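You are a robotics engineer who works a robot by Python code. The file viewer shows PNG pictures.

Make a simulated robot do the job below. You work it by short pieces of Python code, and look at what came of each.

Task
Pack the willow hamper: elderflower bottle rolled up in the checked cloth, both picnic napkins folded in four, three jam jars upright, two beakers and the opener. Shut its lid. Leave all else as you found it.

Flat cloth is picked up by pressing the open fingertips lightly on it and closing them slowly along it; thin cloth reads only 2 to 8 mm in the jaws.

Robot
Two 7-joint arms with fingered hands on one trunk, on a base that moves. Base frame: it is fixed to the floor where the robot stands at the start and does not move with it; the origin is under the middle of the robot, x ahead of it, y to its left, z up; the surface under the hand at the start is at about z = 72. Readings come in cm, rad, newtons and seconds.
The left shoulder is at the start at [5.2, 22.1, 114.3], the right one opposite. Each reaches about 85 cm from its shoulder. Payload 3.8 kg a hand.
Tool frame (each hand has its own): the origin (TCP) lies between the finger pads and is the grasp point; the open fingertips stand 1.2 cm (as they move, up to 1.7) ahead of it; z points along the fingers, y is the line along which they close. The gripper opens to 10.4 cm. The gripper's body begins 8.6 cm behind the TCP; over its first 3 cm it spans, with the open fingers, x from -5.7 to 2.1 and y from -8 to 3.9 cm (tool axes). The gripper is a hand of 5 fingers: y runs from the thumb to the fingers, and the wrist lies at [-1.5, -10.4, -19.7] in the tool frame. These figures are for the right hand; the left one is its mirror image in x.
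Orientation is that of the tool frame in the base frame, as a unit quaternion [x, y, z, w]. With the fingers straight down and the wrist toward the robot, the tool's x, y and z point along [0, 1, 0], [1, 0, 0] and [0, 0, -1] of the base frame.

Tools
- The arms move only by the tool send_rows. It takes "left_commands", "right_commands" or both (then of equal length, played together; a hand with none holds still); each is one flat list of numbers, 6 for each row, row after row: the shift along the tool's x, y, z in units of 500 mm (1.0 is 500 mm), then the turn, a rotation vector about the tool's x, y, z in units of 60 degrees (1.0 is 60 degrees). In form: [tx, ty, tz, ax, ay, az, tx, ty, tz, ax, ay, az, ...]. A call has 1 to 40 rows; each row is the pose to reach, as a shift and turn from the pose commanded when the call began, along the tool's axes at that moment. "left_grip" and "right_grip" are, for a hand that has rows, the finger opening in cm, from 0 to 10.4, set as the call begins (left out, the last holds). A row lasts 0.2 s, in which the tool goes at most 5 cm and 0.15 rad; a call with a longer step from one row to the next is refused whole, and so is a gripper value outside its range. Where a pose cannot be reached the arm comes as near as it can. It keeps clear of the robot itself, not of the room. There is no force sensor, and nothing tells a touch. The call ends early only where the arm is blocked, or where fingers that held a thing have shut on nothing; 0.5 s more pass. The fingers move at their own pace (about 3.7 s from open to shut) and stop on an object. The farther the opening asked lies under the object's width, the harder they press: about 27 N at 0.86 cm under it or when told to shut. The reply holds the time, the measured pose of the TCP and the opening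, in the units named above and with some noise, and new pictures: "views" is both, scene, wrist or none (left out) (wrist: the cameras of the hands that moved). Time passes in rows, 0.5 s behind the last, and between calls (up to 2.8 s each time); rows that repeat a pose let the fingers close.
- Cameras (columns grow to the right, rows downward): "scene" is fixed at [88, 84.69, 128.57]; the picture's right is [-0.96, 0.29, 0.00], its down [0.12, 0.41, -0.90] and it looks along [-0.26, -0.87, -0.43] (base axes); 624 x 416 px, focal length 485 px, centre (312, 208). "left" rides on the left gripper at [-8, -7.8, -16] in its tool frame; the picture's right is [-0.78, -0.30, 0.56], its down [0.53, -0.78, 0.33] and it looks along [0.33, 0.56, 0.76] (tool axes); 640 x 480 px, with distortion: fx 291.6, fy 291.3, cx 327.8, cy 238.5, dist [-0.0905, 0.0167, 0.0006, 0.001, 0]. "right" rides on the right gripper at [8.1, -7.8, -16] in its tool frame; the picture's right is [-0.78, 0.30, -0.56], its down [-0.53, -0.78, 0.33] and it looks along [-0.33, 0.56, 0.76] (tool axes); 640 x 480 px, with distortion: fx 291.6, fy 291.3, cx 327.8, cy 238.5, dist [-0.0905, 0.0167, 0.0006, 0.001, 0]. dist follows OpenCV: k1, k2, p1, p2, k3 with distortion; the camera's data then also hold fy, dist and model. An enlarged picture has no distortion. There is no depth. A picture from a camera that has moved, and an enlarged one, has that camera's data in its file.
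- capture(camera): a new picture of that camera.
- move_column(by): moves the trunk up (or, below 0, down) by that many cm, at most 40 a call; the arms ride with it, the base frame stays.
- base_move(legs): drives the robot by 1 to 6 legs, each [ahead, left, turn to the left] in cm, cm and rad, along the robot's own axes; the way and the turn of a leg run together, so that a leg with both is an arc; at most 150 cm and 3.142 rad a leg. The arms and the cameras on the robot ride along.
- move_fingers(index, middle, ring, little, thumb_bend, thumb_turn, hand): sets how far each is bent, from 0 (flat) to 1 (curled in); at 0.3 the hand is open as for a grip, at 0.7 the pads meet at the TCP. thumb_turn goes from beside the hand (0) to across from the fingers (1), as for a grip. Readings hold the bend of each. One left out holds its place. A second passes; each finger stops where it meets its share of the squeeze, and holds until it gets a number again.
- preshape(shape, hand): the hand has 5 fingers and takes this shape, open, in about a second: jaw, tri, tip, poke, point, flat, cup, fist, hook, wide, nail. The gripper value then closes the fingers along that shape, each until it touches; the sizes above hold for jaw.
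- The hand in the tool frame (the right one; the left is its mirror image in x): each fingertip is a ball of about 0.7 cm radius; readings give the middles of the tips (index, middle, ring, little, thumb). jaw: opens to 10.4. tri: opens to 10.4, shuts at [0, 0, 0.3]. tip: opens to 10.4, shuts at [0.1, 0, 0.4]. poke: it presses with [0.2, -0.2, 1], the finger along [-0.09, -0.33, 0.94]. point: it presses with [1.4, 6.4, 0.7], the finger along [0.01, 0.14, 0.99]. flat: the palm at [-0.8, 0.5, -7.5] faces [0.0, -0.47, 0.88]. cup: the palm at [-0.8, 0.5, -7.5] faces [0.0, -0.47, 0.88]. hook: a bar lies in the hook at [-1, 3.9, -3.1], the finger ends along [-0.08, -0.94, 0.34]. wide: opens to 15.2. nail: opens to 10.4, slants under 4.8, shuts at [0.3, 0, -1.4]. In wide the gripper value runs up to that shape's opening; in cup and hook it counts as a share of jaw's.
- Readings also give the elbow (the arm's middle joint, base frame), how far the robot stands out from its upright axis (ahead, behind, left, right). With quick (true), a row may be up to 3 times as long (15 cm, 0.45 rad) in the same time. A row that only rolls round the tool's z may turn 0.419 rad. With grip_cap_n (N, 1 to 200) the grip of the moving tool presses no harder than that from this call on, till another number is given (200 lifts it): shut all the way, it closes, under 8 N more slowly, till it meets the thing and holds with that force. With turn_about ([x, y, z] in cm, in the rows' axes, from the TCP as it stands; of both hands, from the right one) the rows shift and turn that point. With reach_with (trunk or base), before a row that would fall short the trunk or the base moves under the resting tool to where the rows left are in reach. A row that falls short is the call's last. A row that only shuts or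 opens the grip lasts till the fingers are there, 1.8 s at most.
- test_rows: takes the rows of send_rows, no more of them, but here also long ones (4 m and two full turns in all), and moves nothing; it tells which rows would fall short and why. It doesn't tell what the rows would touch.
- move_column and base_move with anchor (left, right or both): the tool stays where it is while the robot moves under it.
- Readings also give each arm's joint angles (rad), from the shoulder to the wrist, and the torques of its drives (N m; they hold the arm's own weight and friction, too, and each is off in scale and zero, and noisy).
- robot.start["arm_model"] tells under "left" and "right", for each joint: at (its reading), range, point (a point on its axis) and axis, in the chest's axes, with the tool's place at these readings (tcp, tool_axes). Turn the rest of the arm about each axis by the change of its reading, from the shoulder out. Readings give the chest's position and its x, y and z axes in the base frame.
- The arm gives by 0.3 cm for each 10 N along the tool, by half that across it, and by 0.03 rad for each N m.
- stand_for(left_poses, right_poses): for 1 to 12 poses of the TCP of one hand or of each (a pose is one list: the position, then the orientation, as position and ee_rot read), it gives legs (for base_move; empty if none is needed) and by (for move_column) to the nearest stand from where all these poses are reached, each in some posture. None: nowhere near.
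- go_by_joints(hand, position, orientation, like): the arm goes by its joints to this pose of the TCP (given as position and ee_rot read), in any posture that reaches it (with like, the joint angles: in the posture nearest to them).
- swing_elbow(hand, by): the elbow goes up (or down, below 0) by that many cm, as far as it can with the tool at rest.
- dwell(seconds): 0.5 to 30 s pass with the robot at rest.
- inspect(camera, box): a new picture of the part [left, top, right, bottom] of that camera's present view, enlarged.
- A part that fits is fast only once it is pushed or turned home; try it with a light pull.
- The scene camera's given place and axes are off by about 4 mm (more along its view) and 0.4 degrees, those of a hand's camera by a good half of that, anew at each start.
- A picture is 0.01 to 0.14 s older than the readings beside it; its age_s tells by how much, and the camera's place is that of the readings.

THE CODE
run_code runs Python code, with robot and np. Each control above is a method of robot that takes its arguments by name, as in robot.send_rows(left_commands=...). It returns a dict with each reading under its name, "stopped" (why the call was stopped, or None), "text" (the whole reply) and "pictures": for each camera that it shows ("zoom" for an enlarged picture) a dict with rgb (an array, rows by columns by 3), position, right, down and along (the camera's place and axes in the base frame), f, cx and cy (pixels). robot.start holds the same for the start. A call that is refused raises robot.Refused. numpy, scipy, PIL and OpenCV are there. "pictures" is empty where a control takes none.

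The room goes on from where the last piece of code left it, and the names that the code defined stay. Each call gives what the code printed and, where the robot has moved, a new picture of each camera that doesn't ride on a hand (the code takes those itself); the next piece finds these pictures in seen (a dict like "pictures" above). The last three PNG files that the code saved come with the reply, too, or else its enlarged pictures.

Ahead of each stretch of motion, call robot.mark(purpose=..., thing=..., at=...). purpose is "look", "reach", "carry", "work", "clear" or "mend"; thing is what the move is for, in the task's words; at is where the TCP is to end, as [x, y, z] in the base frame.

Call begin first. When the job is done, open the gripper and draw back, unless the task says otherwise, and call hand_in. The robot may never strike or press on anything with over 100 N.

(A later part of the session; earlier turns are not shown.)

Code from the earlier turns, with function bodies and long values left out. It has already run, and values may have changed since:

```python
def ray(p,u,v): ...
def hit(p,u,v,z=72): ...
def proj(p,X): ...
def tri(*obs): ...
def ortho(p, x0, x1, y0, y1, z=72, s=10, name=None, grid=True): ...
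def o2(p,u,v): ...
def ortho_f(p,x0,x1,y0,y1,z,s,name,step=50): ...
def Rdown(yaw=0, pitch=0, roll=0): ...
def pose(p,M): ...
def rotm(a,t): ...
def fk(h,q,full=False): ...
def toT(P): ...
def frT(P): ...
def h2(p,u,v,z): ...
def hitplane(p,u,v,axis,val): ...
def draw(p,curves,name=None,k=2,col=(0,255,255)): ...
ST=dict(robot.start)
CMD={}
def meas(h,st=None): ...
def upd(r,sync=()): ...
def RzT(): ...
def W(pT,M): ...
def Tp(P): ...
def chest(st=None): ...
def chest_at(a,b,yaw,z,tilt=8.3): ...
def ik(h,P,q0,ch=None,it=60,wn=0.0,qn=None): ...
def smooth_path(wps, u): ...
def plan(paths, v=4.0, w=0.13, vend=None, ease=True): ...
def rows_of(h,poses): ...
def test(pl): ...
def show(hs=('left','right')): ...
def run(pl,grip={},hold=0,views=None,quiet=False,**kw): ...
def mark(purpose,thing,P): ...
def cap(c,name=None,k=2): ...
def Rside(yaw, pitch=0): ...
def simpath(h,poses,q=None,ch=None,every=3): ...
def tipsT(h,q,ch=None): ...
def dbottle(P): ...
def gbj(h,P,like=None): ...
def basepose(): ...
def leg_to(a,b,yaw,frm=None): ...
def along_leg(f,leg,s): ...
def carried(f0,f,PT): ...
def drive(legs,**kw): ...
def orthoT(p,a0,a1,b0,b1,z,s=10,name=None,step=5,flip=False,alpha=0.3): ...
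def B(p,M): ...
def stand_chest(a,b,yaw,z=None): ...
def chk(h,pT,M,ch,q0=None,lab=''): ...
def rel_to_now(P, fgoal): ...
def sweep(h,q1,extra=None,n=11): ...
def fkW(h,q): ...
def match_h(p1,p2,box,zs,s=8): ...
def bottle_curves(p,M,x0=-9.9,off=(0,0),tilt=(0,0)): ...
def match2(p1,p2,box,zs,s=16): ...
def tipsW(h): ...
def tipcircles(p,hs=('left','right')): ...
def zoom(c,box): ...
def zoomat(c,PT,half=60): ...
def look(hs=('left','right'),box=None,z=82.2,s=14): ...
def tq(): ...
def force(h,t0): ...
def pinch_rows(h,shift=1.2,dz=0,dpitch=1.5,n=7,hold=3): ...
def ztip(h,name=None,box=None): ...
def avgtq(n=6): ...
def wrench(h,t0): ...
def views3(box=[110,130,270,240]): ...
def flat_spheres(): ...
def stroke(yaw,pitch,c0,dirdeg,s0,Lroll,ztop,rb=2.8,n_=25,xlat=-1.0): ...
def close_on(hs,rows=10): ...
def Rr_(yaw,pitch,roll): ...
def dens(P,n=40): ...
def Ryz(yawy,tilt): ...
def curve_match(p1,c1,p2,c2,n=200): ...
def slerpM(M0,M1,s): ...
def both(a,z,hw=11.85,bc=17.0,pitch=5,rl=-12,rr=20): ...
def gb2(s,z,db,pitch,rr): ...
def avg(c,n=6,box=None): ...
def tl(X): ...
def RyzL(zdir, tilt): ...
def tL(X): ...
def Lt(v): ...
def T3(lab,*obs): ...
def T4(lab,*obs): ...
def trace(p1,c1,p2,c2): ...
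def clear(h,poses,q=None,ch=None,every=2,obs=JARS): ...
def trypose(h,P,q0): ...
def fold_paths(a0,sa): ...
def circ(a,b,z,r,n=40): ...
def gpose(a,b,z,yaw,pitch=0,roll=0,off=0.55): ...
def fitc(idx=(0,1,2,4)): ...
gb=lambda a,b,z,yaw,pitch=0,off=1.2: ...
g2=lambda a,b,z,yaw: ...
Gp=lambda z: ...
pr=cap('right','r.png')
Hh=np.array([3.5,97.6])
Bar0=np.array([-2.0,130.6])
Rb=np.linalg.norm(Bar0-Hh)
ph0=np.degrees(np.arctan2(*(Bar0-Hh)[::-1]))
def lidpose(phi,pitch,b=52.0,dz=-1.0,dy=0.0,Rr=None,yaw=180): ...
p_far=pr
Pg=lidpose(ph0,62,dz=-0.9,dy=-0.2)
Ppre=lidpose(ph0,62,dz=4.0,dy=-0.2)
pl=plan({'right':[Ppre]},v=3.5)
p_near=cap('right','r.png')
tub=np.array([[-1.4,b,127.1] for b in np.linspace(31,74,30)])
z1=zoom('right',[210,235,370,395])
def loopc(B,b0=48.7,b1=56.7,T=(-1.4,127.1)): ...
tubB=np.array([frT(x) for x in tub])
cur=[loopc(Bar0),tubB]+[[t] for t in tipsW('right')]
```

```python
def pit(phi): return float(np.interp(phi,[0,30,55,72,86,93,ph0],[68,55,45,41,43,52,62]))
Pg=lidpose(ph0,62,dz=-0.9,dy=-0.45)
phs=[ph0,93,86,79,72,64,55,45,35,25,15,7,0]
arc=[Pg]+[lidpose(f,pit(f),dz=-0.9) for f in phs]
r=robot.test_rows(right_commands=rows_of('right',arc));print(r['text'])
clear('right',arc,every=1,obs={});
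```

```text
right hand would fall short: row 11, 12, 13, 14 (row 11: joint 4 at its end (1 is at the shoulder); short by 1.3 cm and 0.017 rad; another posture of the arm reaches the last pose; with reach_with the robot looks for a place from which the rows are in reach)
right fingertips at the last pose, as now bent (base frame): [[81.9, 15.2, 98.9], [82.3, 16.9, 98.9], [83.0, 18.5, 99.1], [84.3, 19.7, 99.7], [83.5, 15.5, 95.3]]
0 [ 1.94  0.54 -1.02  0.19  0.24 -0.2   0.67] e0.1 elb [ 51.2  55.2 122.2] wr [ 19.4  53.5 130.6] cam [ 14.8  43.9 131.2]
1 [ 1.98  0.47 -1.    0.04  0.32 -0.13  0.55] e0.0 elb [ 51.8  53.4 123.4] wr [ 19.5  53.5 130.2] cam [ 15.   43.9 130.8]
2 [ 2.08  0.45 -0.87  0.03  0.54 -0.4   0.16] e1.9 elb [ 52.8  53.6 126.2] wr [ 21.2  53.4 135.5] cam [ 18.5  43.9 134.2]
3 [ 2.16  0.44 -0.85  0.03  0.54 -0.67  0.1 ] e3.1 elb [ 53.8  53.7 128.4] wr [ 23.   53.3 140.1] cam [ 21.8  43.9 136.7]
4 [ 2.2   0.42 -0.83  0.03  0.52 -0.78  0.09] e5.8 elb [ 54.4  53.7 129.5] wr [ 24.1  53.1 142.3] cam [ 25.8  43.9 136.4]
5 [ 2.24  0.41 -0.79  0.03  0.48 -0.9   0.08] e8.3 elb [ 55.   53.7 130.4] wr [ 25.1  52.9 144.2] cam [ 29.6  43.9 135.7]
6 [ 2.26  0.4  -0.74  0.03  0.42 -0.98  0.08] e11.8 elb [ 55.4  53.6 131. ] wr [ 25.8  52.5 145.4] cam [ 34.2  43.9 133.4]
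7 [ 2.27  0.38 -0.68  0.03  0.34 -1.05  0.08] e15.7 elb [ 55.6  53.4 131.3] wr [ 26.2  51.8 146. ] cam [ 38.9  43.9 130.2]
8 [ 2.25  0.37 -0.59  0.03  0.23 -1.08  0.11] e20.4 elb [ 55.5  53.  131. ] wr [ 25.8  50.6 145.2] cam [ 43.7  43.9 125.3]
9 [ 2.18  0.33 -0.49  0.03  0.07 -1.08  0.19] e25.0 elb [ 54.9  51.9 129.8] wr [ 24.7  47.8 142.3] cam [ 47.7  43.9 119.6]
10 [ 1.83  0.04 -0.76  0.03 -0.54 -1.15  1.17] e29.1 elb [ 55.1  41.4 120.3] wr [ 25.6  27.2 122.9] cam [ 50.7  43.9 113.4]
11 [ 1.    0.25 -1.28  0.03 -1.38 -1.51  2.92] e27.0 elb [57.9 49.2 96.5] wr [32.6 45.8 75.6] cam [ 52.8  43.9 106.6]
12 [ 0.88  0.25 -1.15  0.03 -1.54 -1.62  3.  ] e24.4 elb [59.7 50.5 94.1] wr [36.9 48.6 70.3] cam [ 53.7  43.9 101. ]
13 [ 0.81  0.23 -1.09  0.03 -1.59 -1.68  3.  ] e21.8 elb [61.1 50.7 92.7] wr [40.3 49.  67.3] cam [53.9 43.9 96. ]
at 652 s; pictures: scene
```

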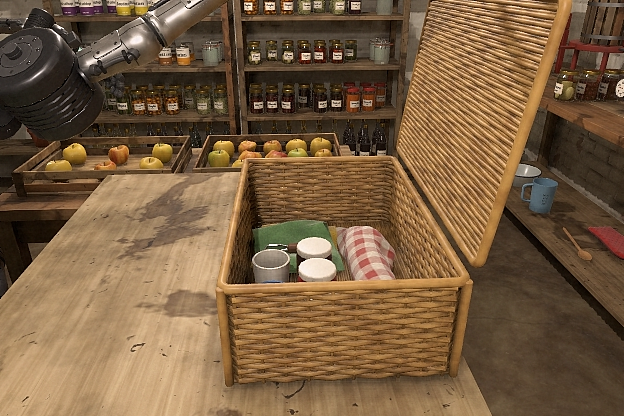

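```python
print('start in T',toT([0,0,0]),'base',basepose())
for nm,tab in (('high',[70,76,80,66,48,41,43,52,62]),('low',[45,38,32,33,38,41,43,52,62])):
    pf=lambda phi: float(np.interp(phi,[0,12,25,38,55,72,86,93,ph0],tab))
    arc=[Pg]+[lidpose(f,pf(f),dz=-0.9) for f in phs]
    r=robot.test_rows(right_commands=rows_of('right',arc));print(nm,r['text'].split('\n')[0])
    clear('right',arc[3:],every=1,obs={})
pL=cap('left','l.png')
```

```text
start in T [-41.39  18.55   0.  ] base [94.81 40.07 -2.62]
high every row is in reach
0 [ 1.89  0.87 -1.03  0.93  0.57 -0.92  0.53] e0.0 elb [ 51.8  64.5 119.8] wr [ 26.3  53.5 137.6] cam [ 21.8  43.9 136.7]
1 [ 1.83  1.01 -1.01  1.21  0.58 -1.05  0.63] e0.0 elb [ 52.8  68.1 118.4] wr [ 30.2  53.5 137.4] cam [ 25.8  43.9 136.4]
2 [ 1.79  1.12 -1.    1.43  0.6  -1.15  0.71] e0.0 elb [ 54.1  71.1 117.4] wr [ 34.1  53.5 136.8] cam [ 29.6  43.9 135.7]
3 [ 1.7   1.28 -1.    1.71  0.56 -1.18  0.87] e0.0 elb [ 56.6  74.9 116.2] wr [ 38.8  53.5 133.8] cam [ 34.3  43.9 133. ]
4 [ 1.61  1.45 -1.01  1.98  0.48 -1.18  1.06] e0.0 elb [ 59.9  78.4 115.7] wr [ 43.7  53.5 129.8] cam [ 39.1  43.9 129.3]
5 [ 1.48  1.65 -1.1   2.26  0.14 -1.14  1.42] e0.0 elb [ 64.4  81.8 115.9] wr [ 48.7  53.5 122.2] cam [ 44.1  43.9 122.5]
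6 [ 1.35  1.75 -1.27  2.42 -0.33 -1.25  1.76] e0.0 elb [ 66.6  83.  116.4] wr [ 52.2  53.5 113.7] cam [ 47.8  43.9 114.9]
7 [ 1.2   1.71 -1.47  2.43 -0.8  -1.47  1.98] e0.0 elb [ 65.6  82.5 115.5] wr [ 54.2  53.5 104.7] cam [ 50.   43.9 106.7]
8 [ 1.12  1.67 -1.56  2.43 -0.89 -1.58  2.02] e0.0 elb [ 64.7  82.  114.6] wr [ 56.5  53.5 100.3] cam [ 52.3  43.9 102.1]
9 [ 1.06  1.61 -1.63  2.4  -0.92 -1.63  2.06] e0.0 elb [ 63.8  81.4 113.5] wr [57.7 53.5 97. ] cam [53.4 43.9 98.5]
10 [ 1.02  1.55 -1.67  2.34 -0.92 -1.65  2.1 ] e0.0 elb [ 62.8  80.7 112.3] wr [58.2 53.5 94.2] cam [53.8 43.9 95.4]
low right hand would fall short: row 12, 13, 14 (row 12: joint 4 at its end (1 is at the shoulder); short by 1.4 cm and 0.017 rad; the last pose is in reach with the trunk moved by 5.0 cm; with reach_with the robot looks for a place from which the rows are in reach)
0 [ 1.89  0.87 -1.03  0.93  0.57 -0.92  0.53] e0.0 elb [ 51.8  64.5 119.8] wr [ 26.3  53.5 137.6] cam [ 21.8  43.9 136.7]
1 [ 1.83  1.01 -1.01  1.21  0.58 -1.05  0.63] e0.0 elb [ 52.8  68.1 118.4] wr [ 30.2  53.5 137.4] cam [ 25.8  43.9 136.4]
2 [ 1.79  1.12 -1.    1.43  0.6  -1.15  0.71] e0.0 elb [ 54.1  71.1 117.4] wr [ 34.1  53.5 136.8] cam [ 29.6  43.9 135.7]
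3 [ 1.74  1.24 -0.99  1.65  0.63 -1.24  0.8 ] e0.0 elb [ 55.9  73.9 116.7] wr [ 38.2  53.5 135.5] cam [ 33.8  43.9 134.3]
4 [ 1.69  1.36 -0.99  1.87  0.67 -1.31  0.9 ] e0.0 elb [ 58.2  76.8 116.2] wr [ 42.5  53.5 133.4] cam [ 38.1  43.9 132.1]
5 [ 1.64  1.49 -1.    2.07  0.72 -1.36  1.01] e0.0 elb [ 60.9  79.3 116. ] wr [ 46.5  53.5 130.7] cam [ 42.2  43.9 129.1]
6 [ 1.59  1.62 -1.03  2.25  0.73 -1.35  1.14] e0.0 elb [ 63.7  81.3 116. ] wr [ 49.9  53.5 127. ] cam [ 45.6  43.9 125.3]
7 [ 1.52  1.73 -1.11  2.4   0.65 -1.31  1.29] e0.0 elb [ 66.4  82.9 116.4] wr [ 52.7  53.5 122.2] cam [ 48.4  43.9 120.4]
8 [ 1.34  1.8  -1.2   2.51  0.34 -1.25  1.54] e0.6 elb [ 67.9  83.5 117.2] wr [ 54.8  53.4 115.3] cam [ 51.1  43.9 113.7]
9 [ 1.06  1.78 -1.2   2.51  0.01 -1.26  1.78] e1.4 elb [ 66.7  82.9 117.6] wr [ 55.5  53.2 108.8] cam [ 52.5  43.9 108. ]
10 [ 0.93  1.74 -1.3   2.51 -0.29 -1.35  1.94] e0.2 elb [ 65.7  82.5 116.7] wr [ 57.5  53.5 103.4] cam [ 53.1  43.9 102.8]
at 652 s; pictures: scene, l.png
```

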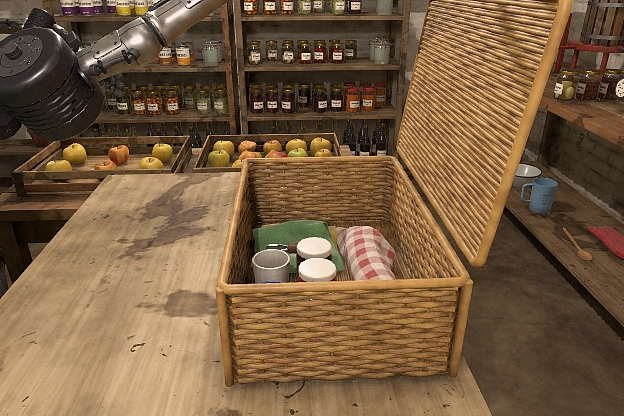

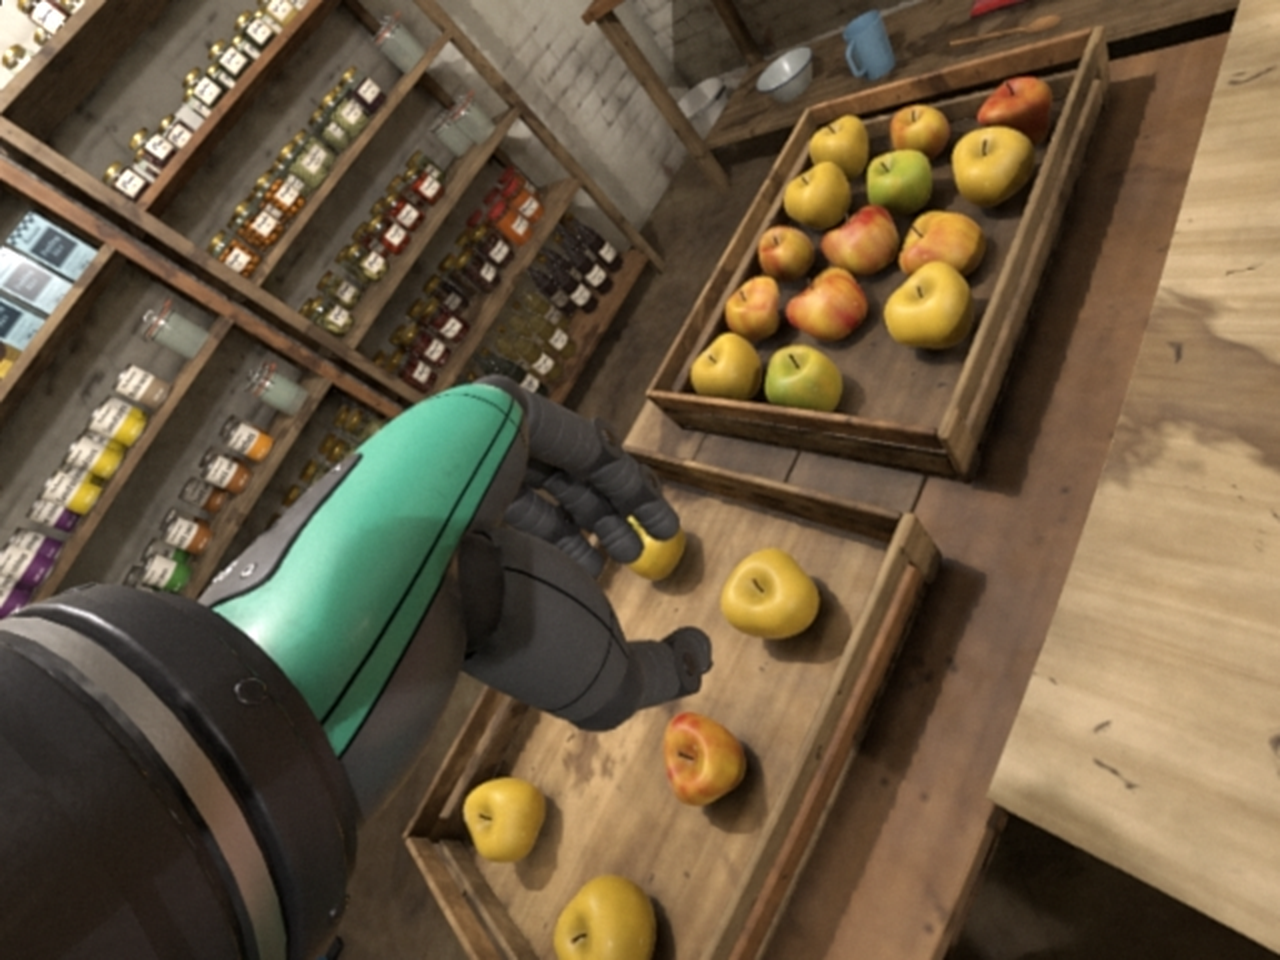

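```python
Pg=lidpose(ph0,63,dz=-0.85,dy=-0.45)
mark('reach','hamper lid',Pg[0])
pl=plan({'right':[Pg]},v=1.6);test(pl)
run(pl)
pr=cap('right');z1=zoom('right',[230,210,390,370])
draw(z1,[loopc(Bar0,48.95,57.0)]+[[t] for t in tipsW('right')],'z.png',k=2);print(ST['right_joint torques'])
```

```text
5 rows: every row is in reach
right T [ -2.85  52.07 130.63] err [0.12 0.07 0.01] 0.004 grip 2.31 bend [0.61, 0.61, 0.61, 0.61, 0.61, 1.0] q [ 1.89  0.6  -0.99  0.32  0.15 -0.24  0.76] elb [ 50.82  56.88 120.89]
[17.1, -0.55, 2.58, 6.06, -0.22, 1.1, 0.22]
at 653 s; pictures: scene, z.png
```

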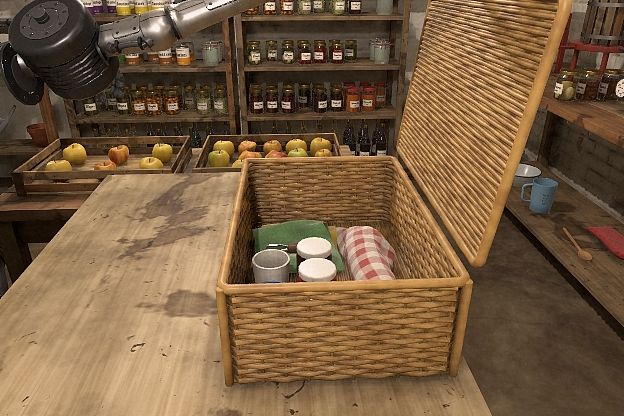

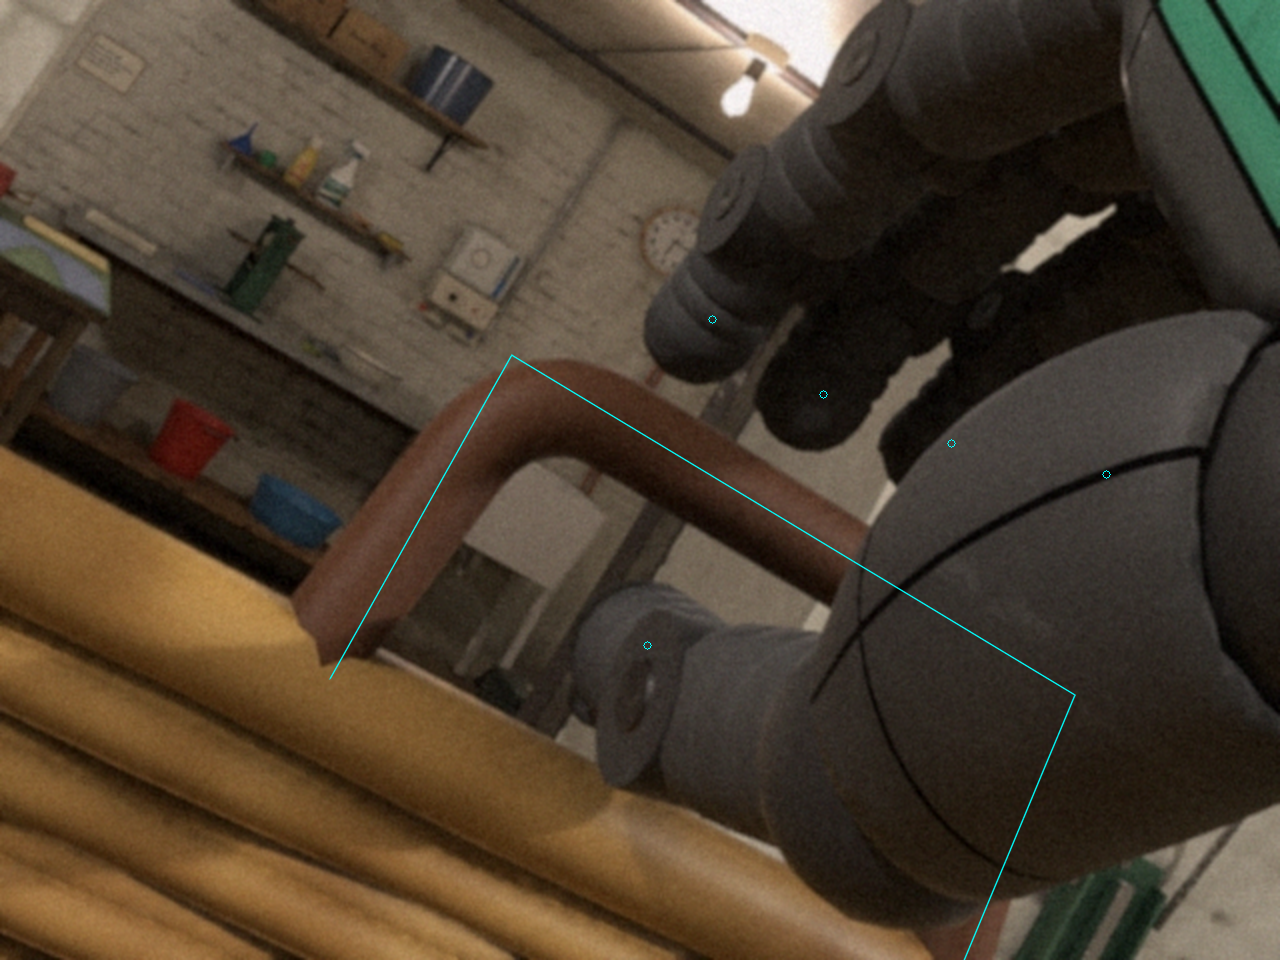

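```python
P1=lidpose(ph0,63,dz=-0.85,dy=-0.05)
a=CMD['right']
pl={'right':[(a[0]+(P1[0]-a[0])*k/4,P1[1]) for k in (1,2,3,4)]}
run(pl,grip={'right':0.5},hold=1,grip_cap_n=8)
z1=zoom('right',[230,210,390,370])
draw(z1,[loopc(Bar0,48.95,57.0)]+[[t] for t in tipsW('right')],'z.png',k=2);print(ST['right_joint torques'],ST['right_fingertips'])
```

```text
right T [ -2.67  52.03 130.32] err [0.11 0.03 0.06] 0.003 grip 0.46 bend [0.67, 0.68, 0.68, 0.68, 0.68, 1.0] q [ 1.85  0.64 -0.98  0.41  0.11 -0.28  0.81] elb [ 50.71  57.96 119.91]
[16.71, -0.18, 3.31, 5.93, -0.27, 1.0, 0.23] [[0.6, 0.93, 0.46], [-1.1, 0.82, 0.4], [-2.81, 0.97, 0.12], [-4.26, 1.18, -1.17], [0.01, -0.97, 0.32]]
at 655 s; pictures: scene, z.png
```

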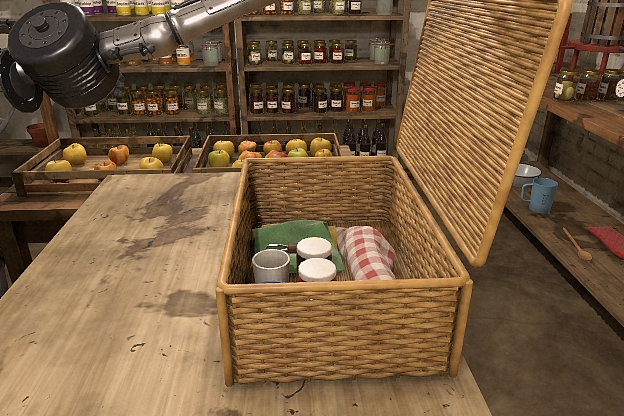

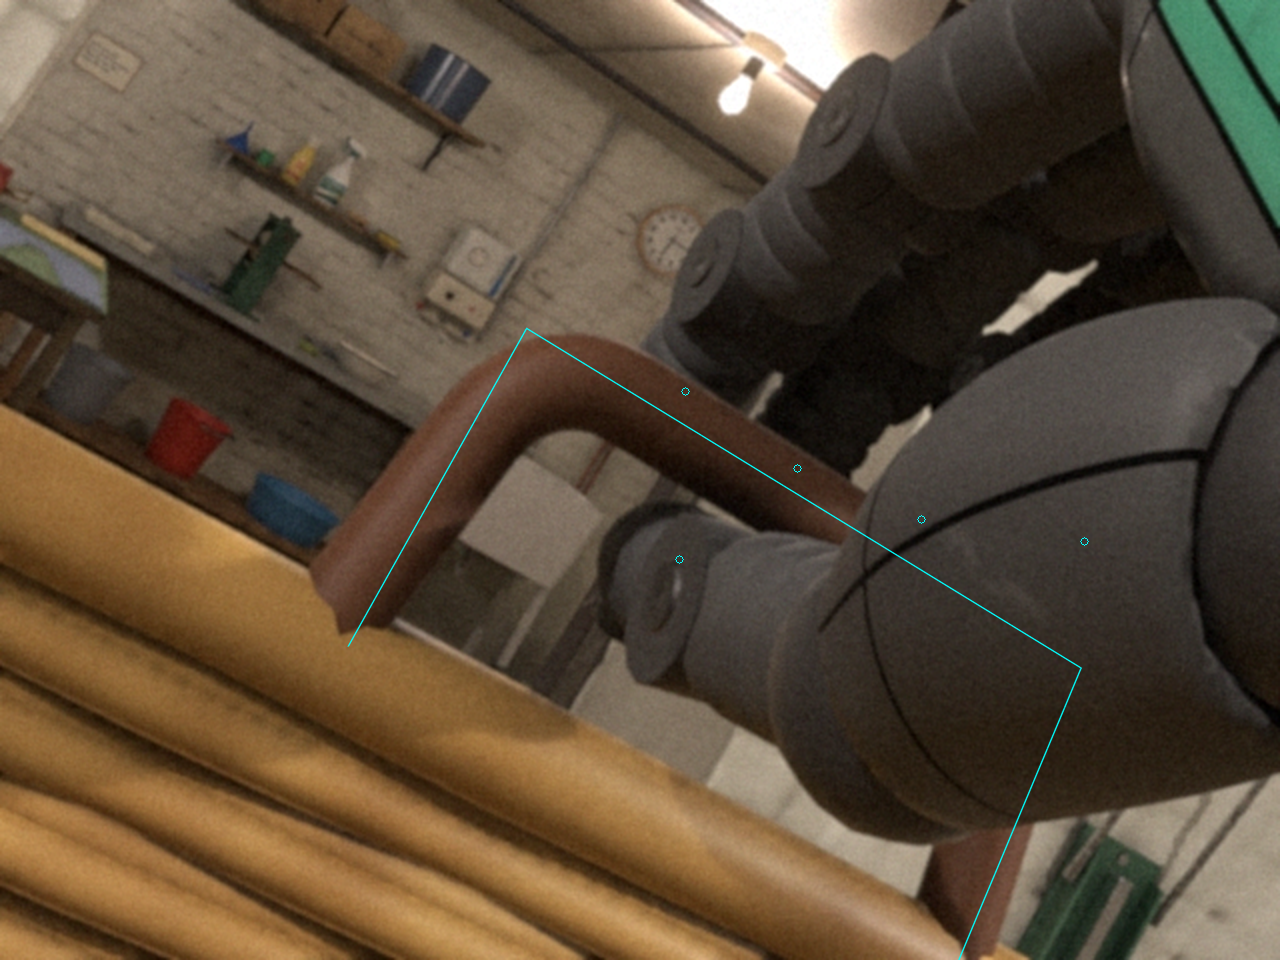

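```python
pf=lambda phi: float(np.interp(phi,[0,12,25,38,55,72,86,93,ph0],[70,76,80,66,50,43,44,53,63]))
arc=[lidpose(f,pf(f),dz=-0.85) for f in (96,93,89.5,86,79,72,64,55)]
pl=plan({'right':arc},v=[1.3,1.5,1.6,1.8,2.2,2.4,2.4,2.4],w=0.10);test(pl)
mark('work','hamper lid',lidpose(0,70,dz=-0.85)[0])
run(pl)
pr=cap('right','r.png');z1=zoom('right',[230,210,390,370])
def lp(phi,r): return Hh+r*np.array([np.cos(np.radians(phi)),np.sin(np.radians(phi))])
draw(z1,[loopc(lp(55,Rb),48.95,57.0,lp(55,Rb-3.5))]+[[t] for t in tipsW('right')],'z.png',k=2);print(ST['right_joint torques'],ST['right_fingertips'])
ps=cap('scene','s.png')
```

```text
15 rows: every row is in reach
right T [ 22.15  52.08 124.38] err [ 0.11  0.08 -0.08] 0.004 grip 0.43 bend [0.67, 0.68, 0.68, 0.68, 0.68, 1.0] q [ 1.56  1.47 -0.97  2.    0.44 -1.17  1.09] elb [ 60.15  78.75 115.5 ]
[8.76, 2.5, 8.77, 0.53, -0.93, 0.79, 0.14] [[0.6, 0.93, 0.46], [-1.1, 0.82, 0.4], [-2.81, 0.97, 0.12], [-4.26, 1.18, -1.17], [0.06, -1.05, 0.26]]
at 659 s; pictures: scene, r.png, z.png, s.png
```

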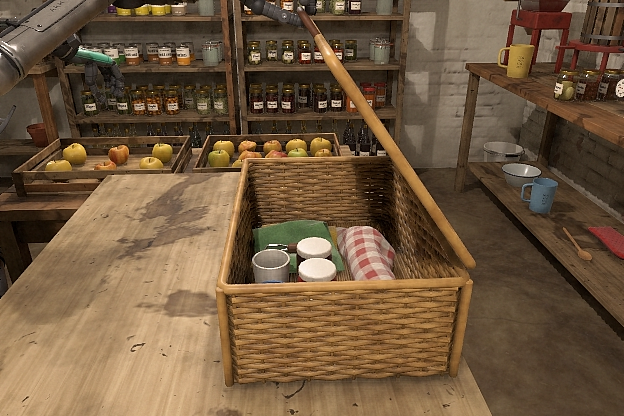

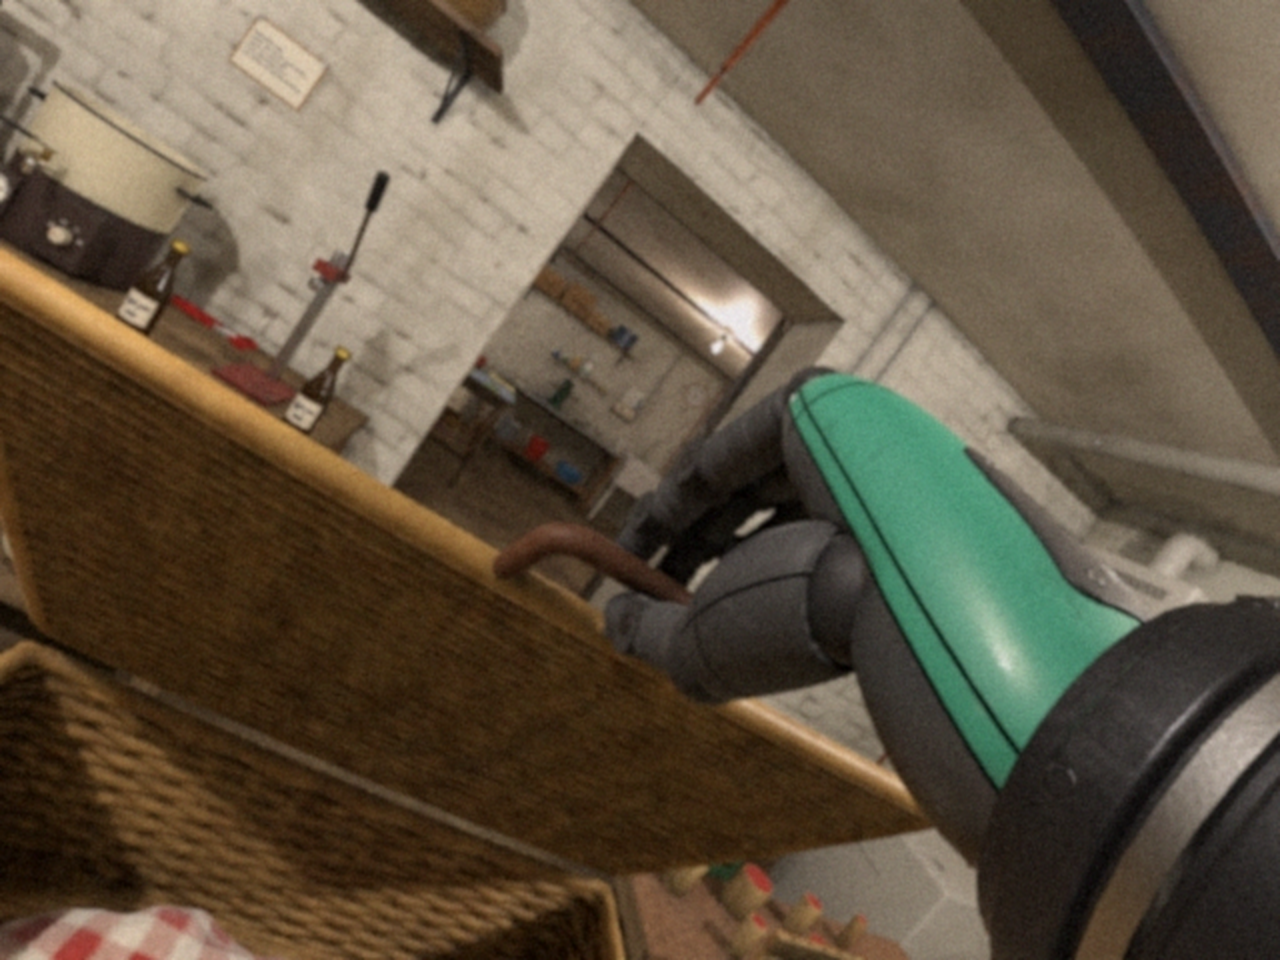

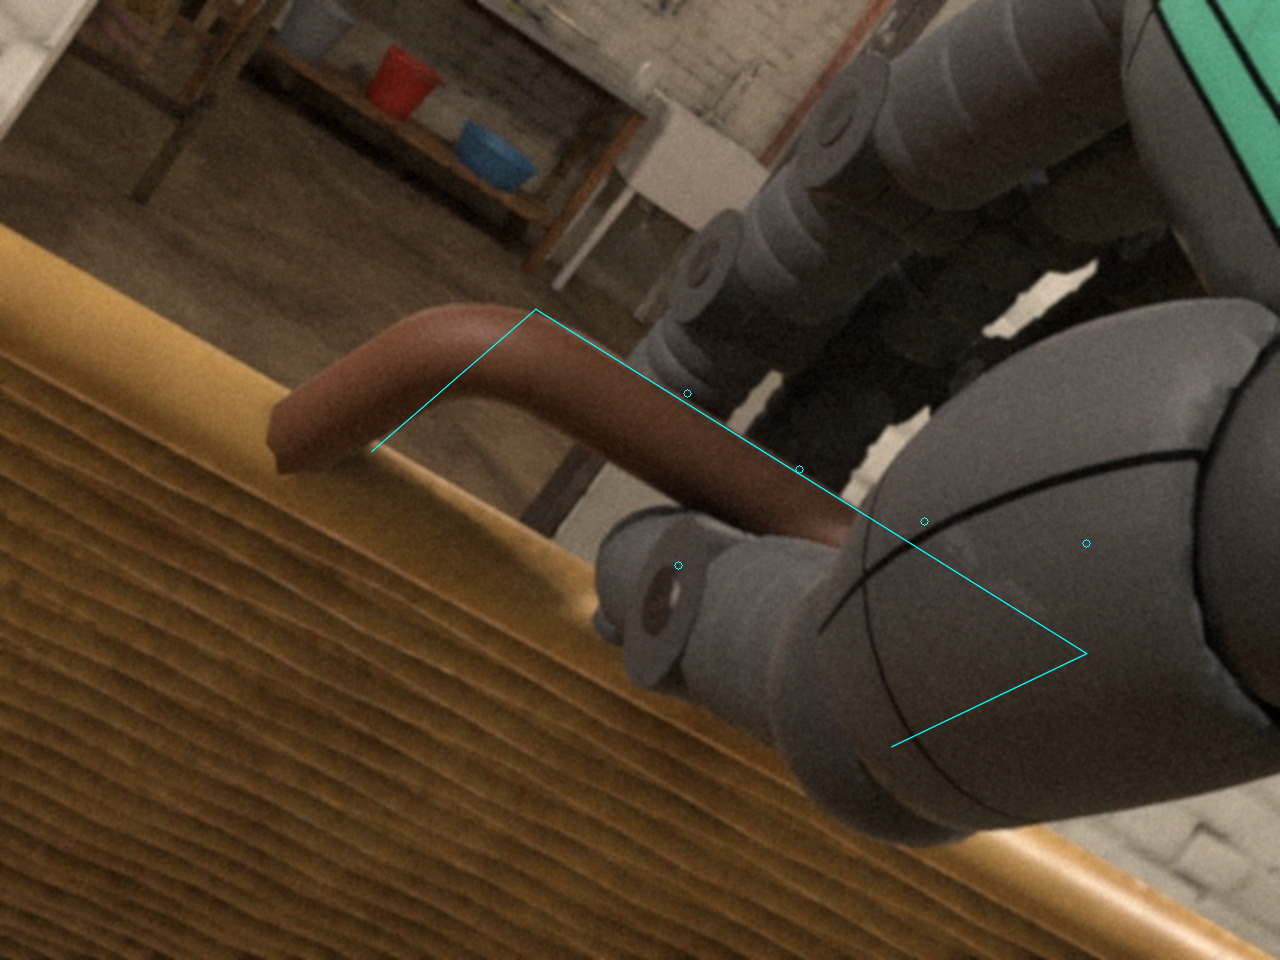

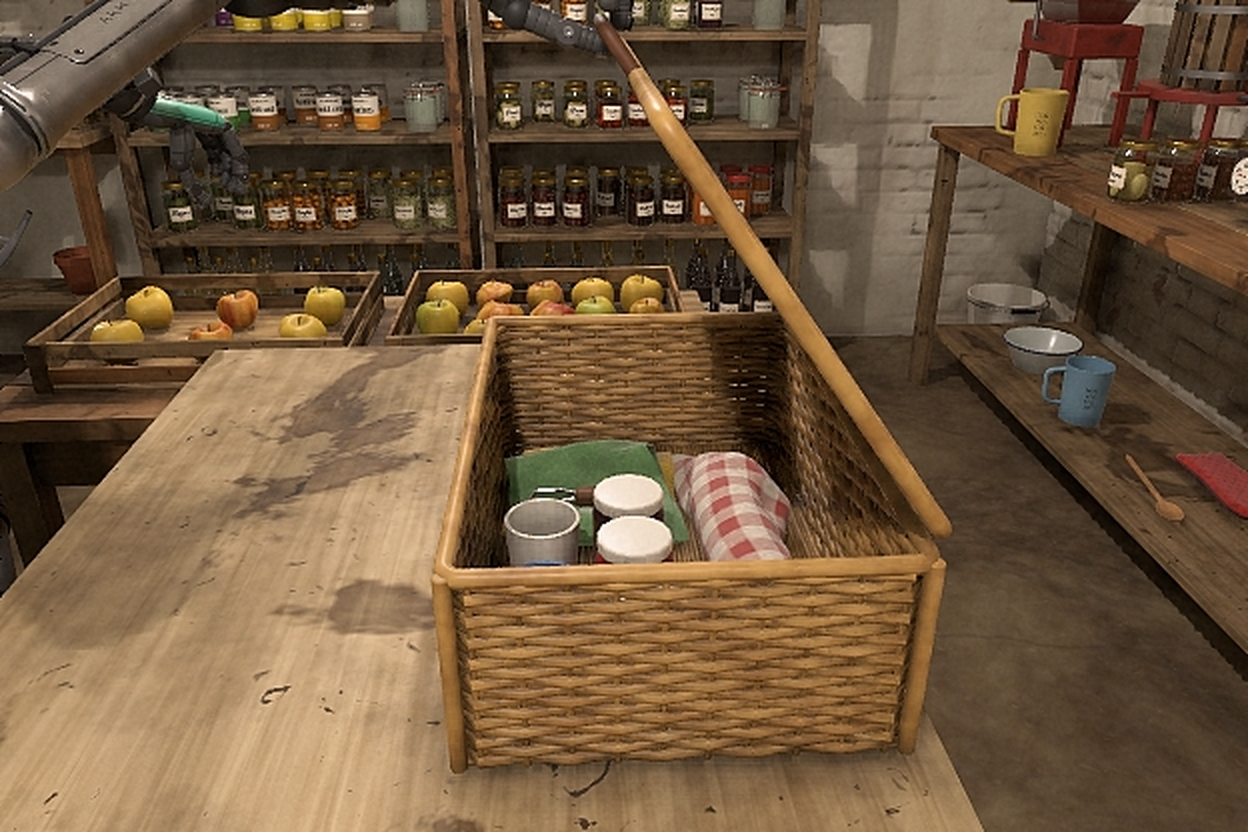

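```python
pT,MT=Tp(meas('right'))
def inhand(X): return (np.array(X)-pT)@MT
# left post: foot on the tube and a point on its axis; bar axis point
for nm,(u,v) in (('post foot',(312,440)),('post mid',(375,388))):
    X=hitplane(*o2(z1,u,v),1,48.95);print(nm,X,inhand(X),'r,phi',np.hypot(X[0]-Hh[0],X[2]-Hh[1]),np.degrees(np.arctan2(X[2]-Hh[1],X[0]-Hh[0])))
for b in (50,51,52,53):
    X=hitplane(*o2(z1,660,437),1,b);print(b,X,inhand(X))
zs=zoom('scene',[255,0,345,60]);
draw(zs,[loopc(lp(55,Rb),48.95,57.0,lp(55,Rb-3.5))]+[[t] for t in tipsW('right')],'zs.png',k=2)
def lidc(phi,r0=0,r1=Rb-3.5,b0=31.2,b1=73.9):
    A,B=lp(phi,r0),lp(phi,r1)
    pts=[[A[0],b0,A[1]],[B[0],b0,B[1]],[B[0],b1,B[1]],[A[0],b1,A[1]],[A[0],b0,A[1]]]
    pts=np.concatenate([np.linspace(p,q,20) for p,q in zip(pts[:-1],pts[1:])]);return np.array([frT(x) for x in pts])
draw(ps,[lidc(55),lidc(0)],'s.png');
```

```text
post foot [ 17.88  48.95 120.91] [3.16 0.09 5.49] r,phi 27.38697826282109 58.31945366471302
post mid [ 19.03  48.95 122.29] [3.15 0.41 3.72] r,phi 29.17135525532093 57.82961402350814
50 [ 24.91  50.   125.08] [ 2.08 -1.23 -2.57]
51 [ 22.49  51.   124.49] [ 1.08 -0.13 -0.34]
52 [ 20.08  52.   123.9 ] [0.09 0.97 1.89]
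53 [ 17.67  53.   123.32] [-0.9   2.07  4.12]
at 659 s; pictures: zs.png, s.png
```

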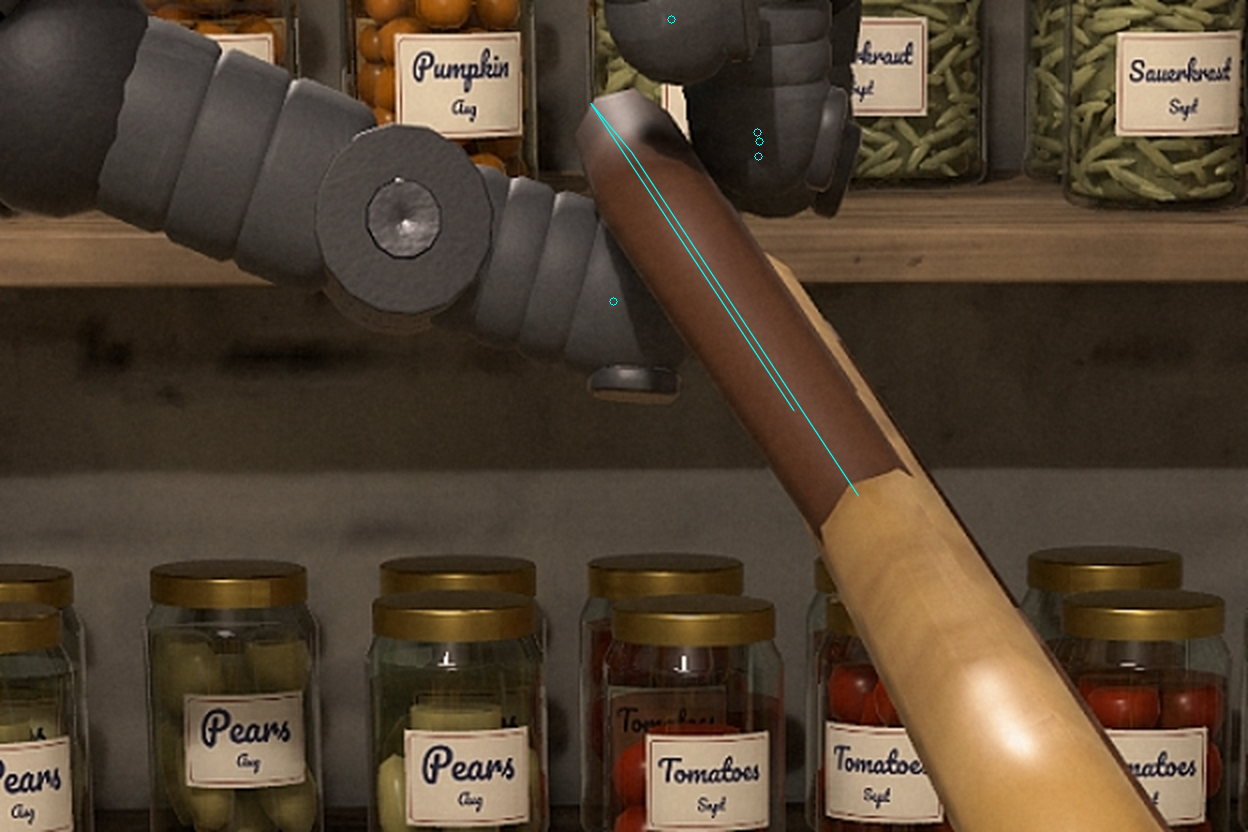

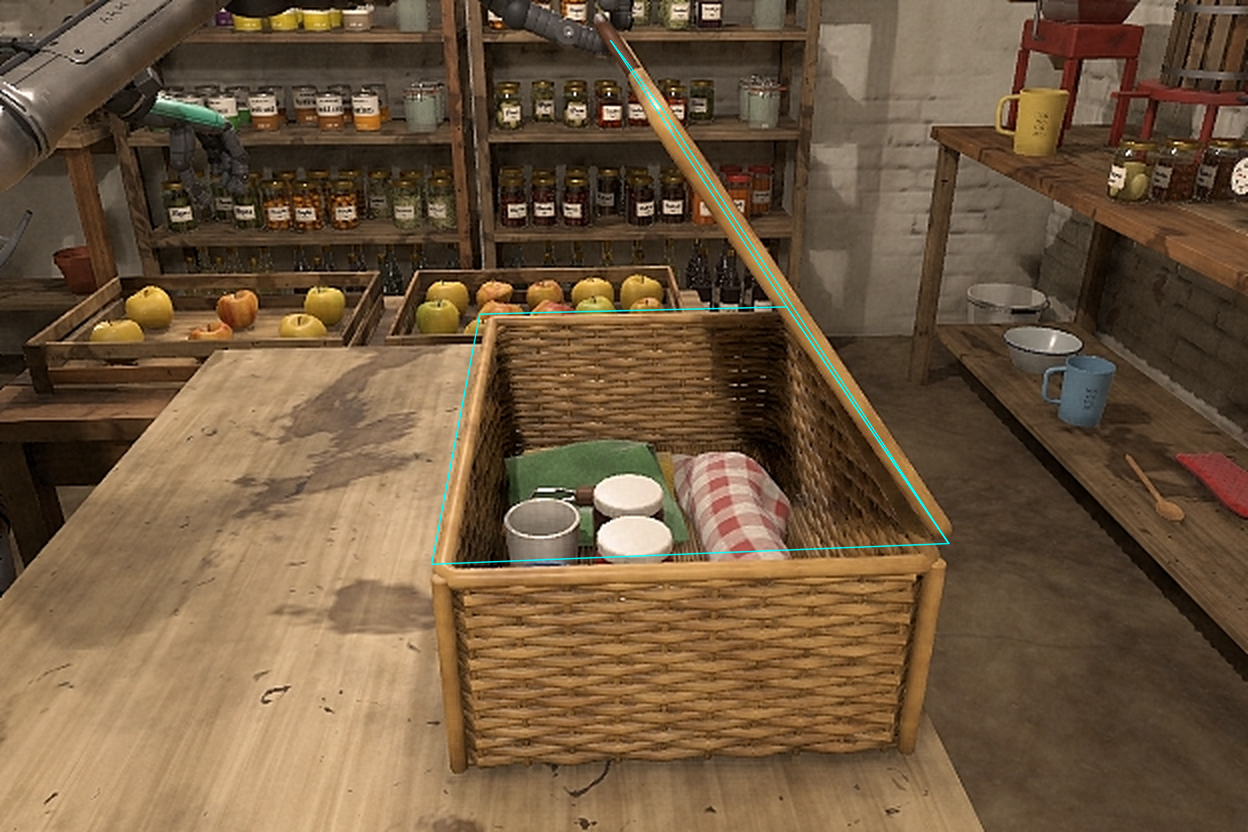

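```python
Hh=np.array([2.9,97.8]);Rb=np.linalg.norm(Bar0-Hh);print(Rb,lp(54.3,Rb),lp(0.4,Rb))
arc=[lidpose(f,pf(f),dz=-0.85) for f in (47,38,31,25,18,12,6,2.5,0.4)]
pl=plan({'right':arc},v=[2.4,2.4,2.4,2.4,2.4,2.2,1.9,1.3,0.8],w=0.10);test(pl)
print(toT(arc[-1][0]))
```

```text
33.163986491373436 [ 22.25 124.73] [36.06 98.03]
17 rows: every row is in reach
[35.26 52.   97.74]
at 659 s; pictures: scene
```

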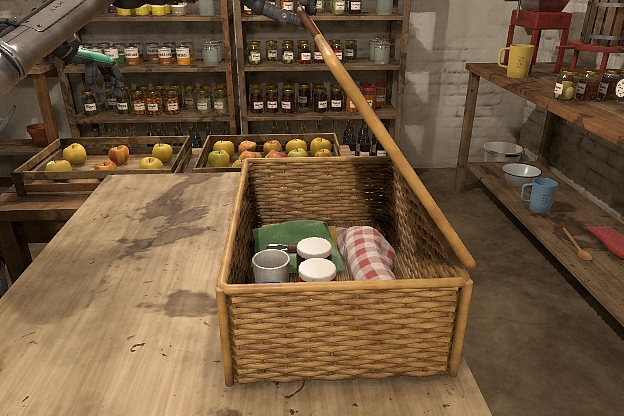

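```python
mark('work','hamper lid',arc[-1][0])
run(pl)
print(ST['right_joint torques'],ST['right_fingertips'])
pr=cap('right','r.png');ps=cap('scene','s.png')
zs=zoom('scene',[170,180,290,300]);draw(zs,[[t] for t in tipsW('right')],'zs.png',k=2);
```

```text
right T [35.29 52.07 97.72] err [ 0.02  0.07 -0.02] 0.004 grip 0.43 bend [0.67, 0.68, 0.68, 0.68, 0.68, 1.0] q [ 0.98  1.57 -1.6   2.34 -0.91 -1.62  2.11] elb [ 62.99  80.84 112.41]
[5.03, 7.4, 6.55, 3.95, -1.07, -0.39, 0.2] [[0.6, 0.93, 0.46], [-1.1, 0.82, 0.4], [-2.81, 0.97, 0.12], [-4.26, 1.18, -1.17], [0.01, -0.93, 0.33]]
at 662 s; pictures: scene, r.png, s.png, zs.png
```

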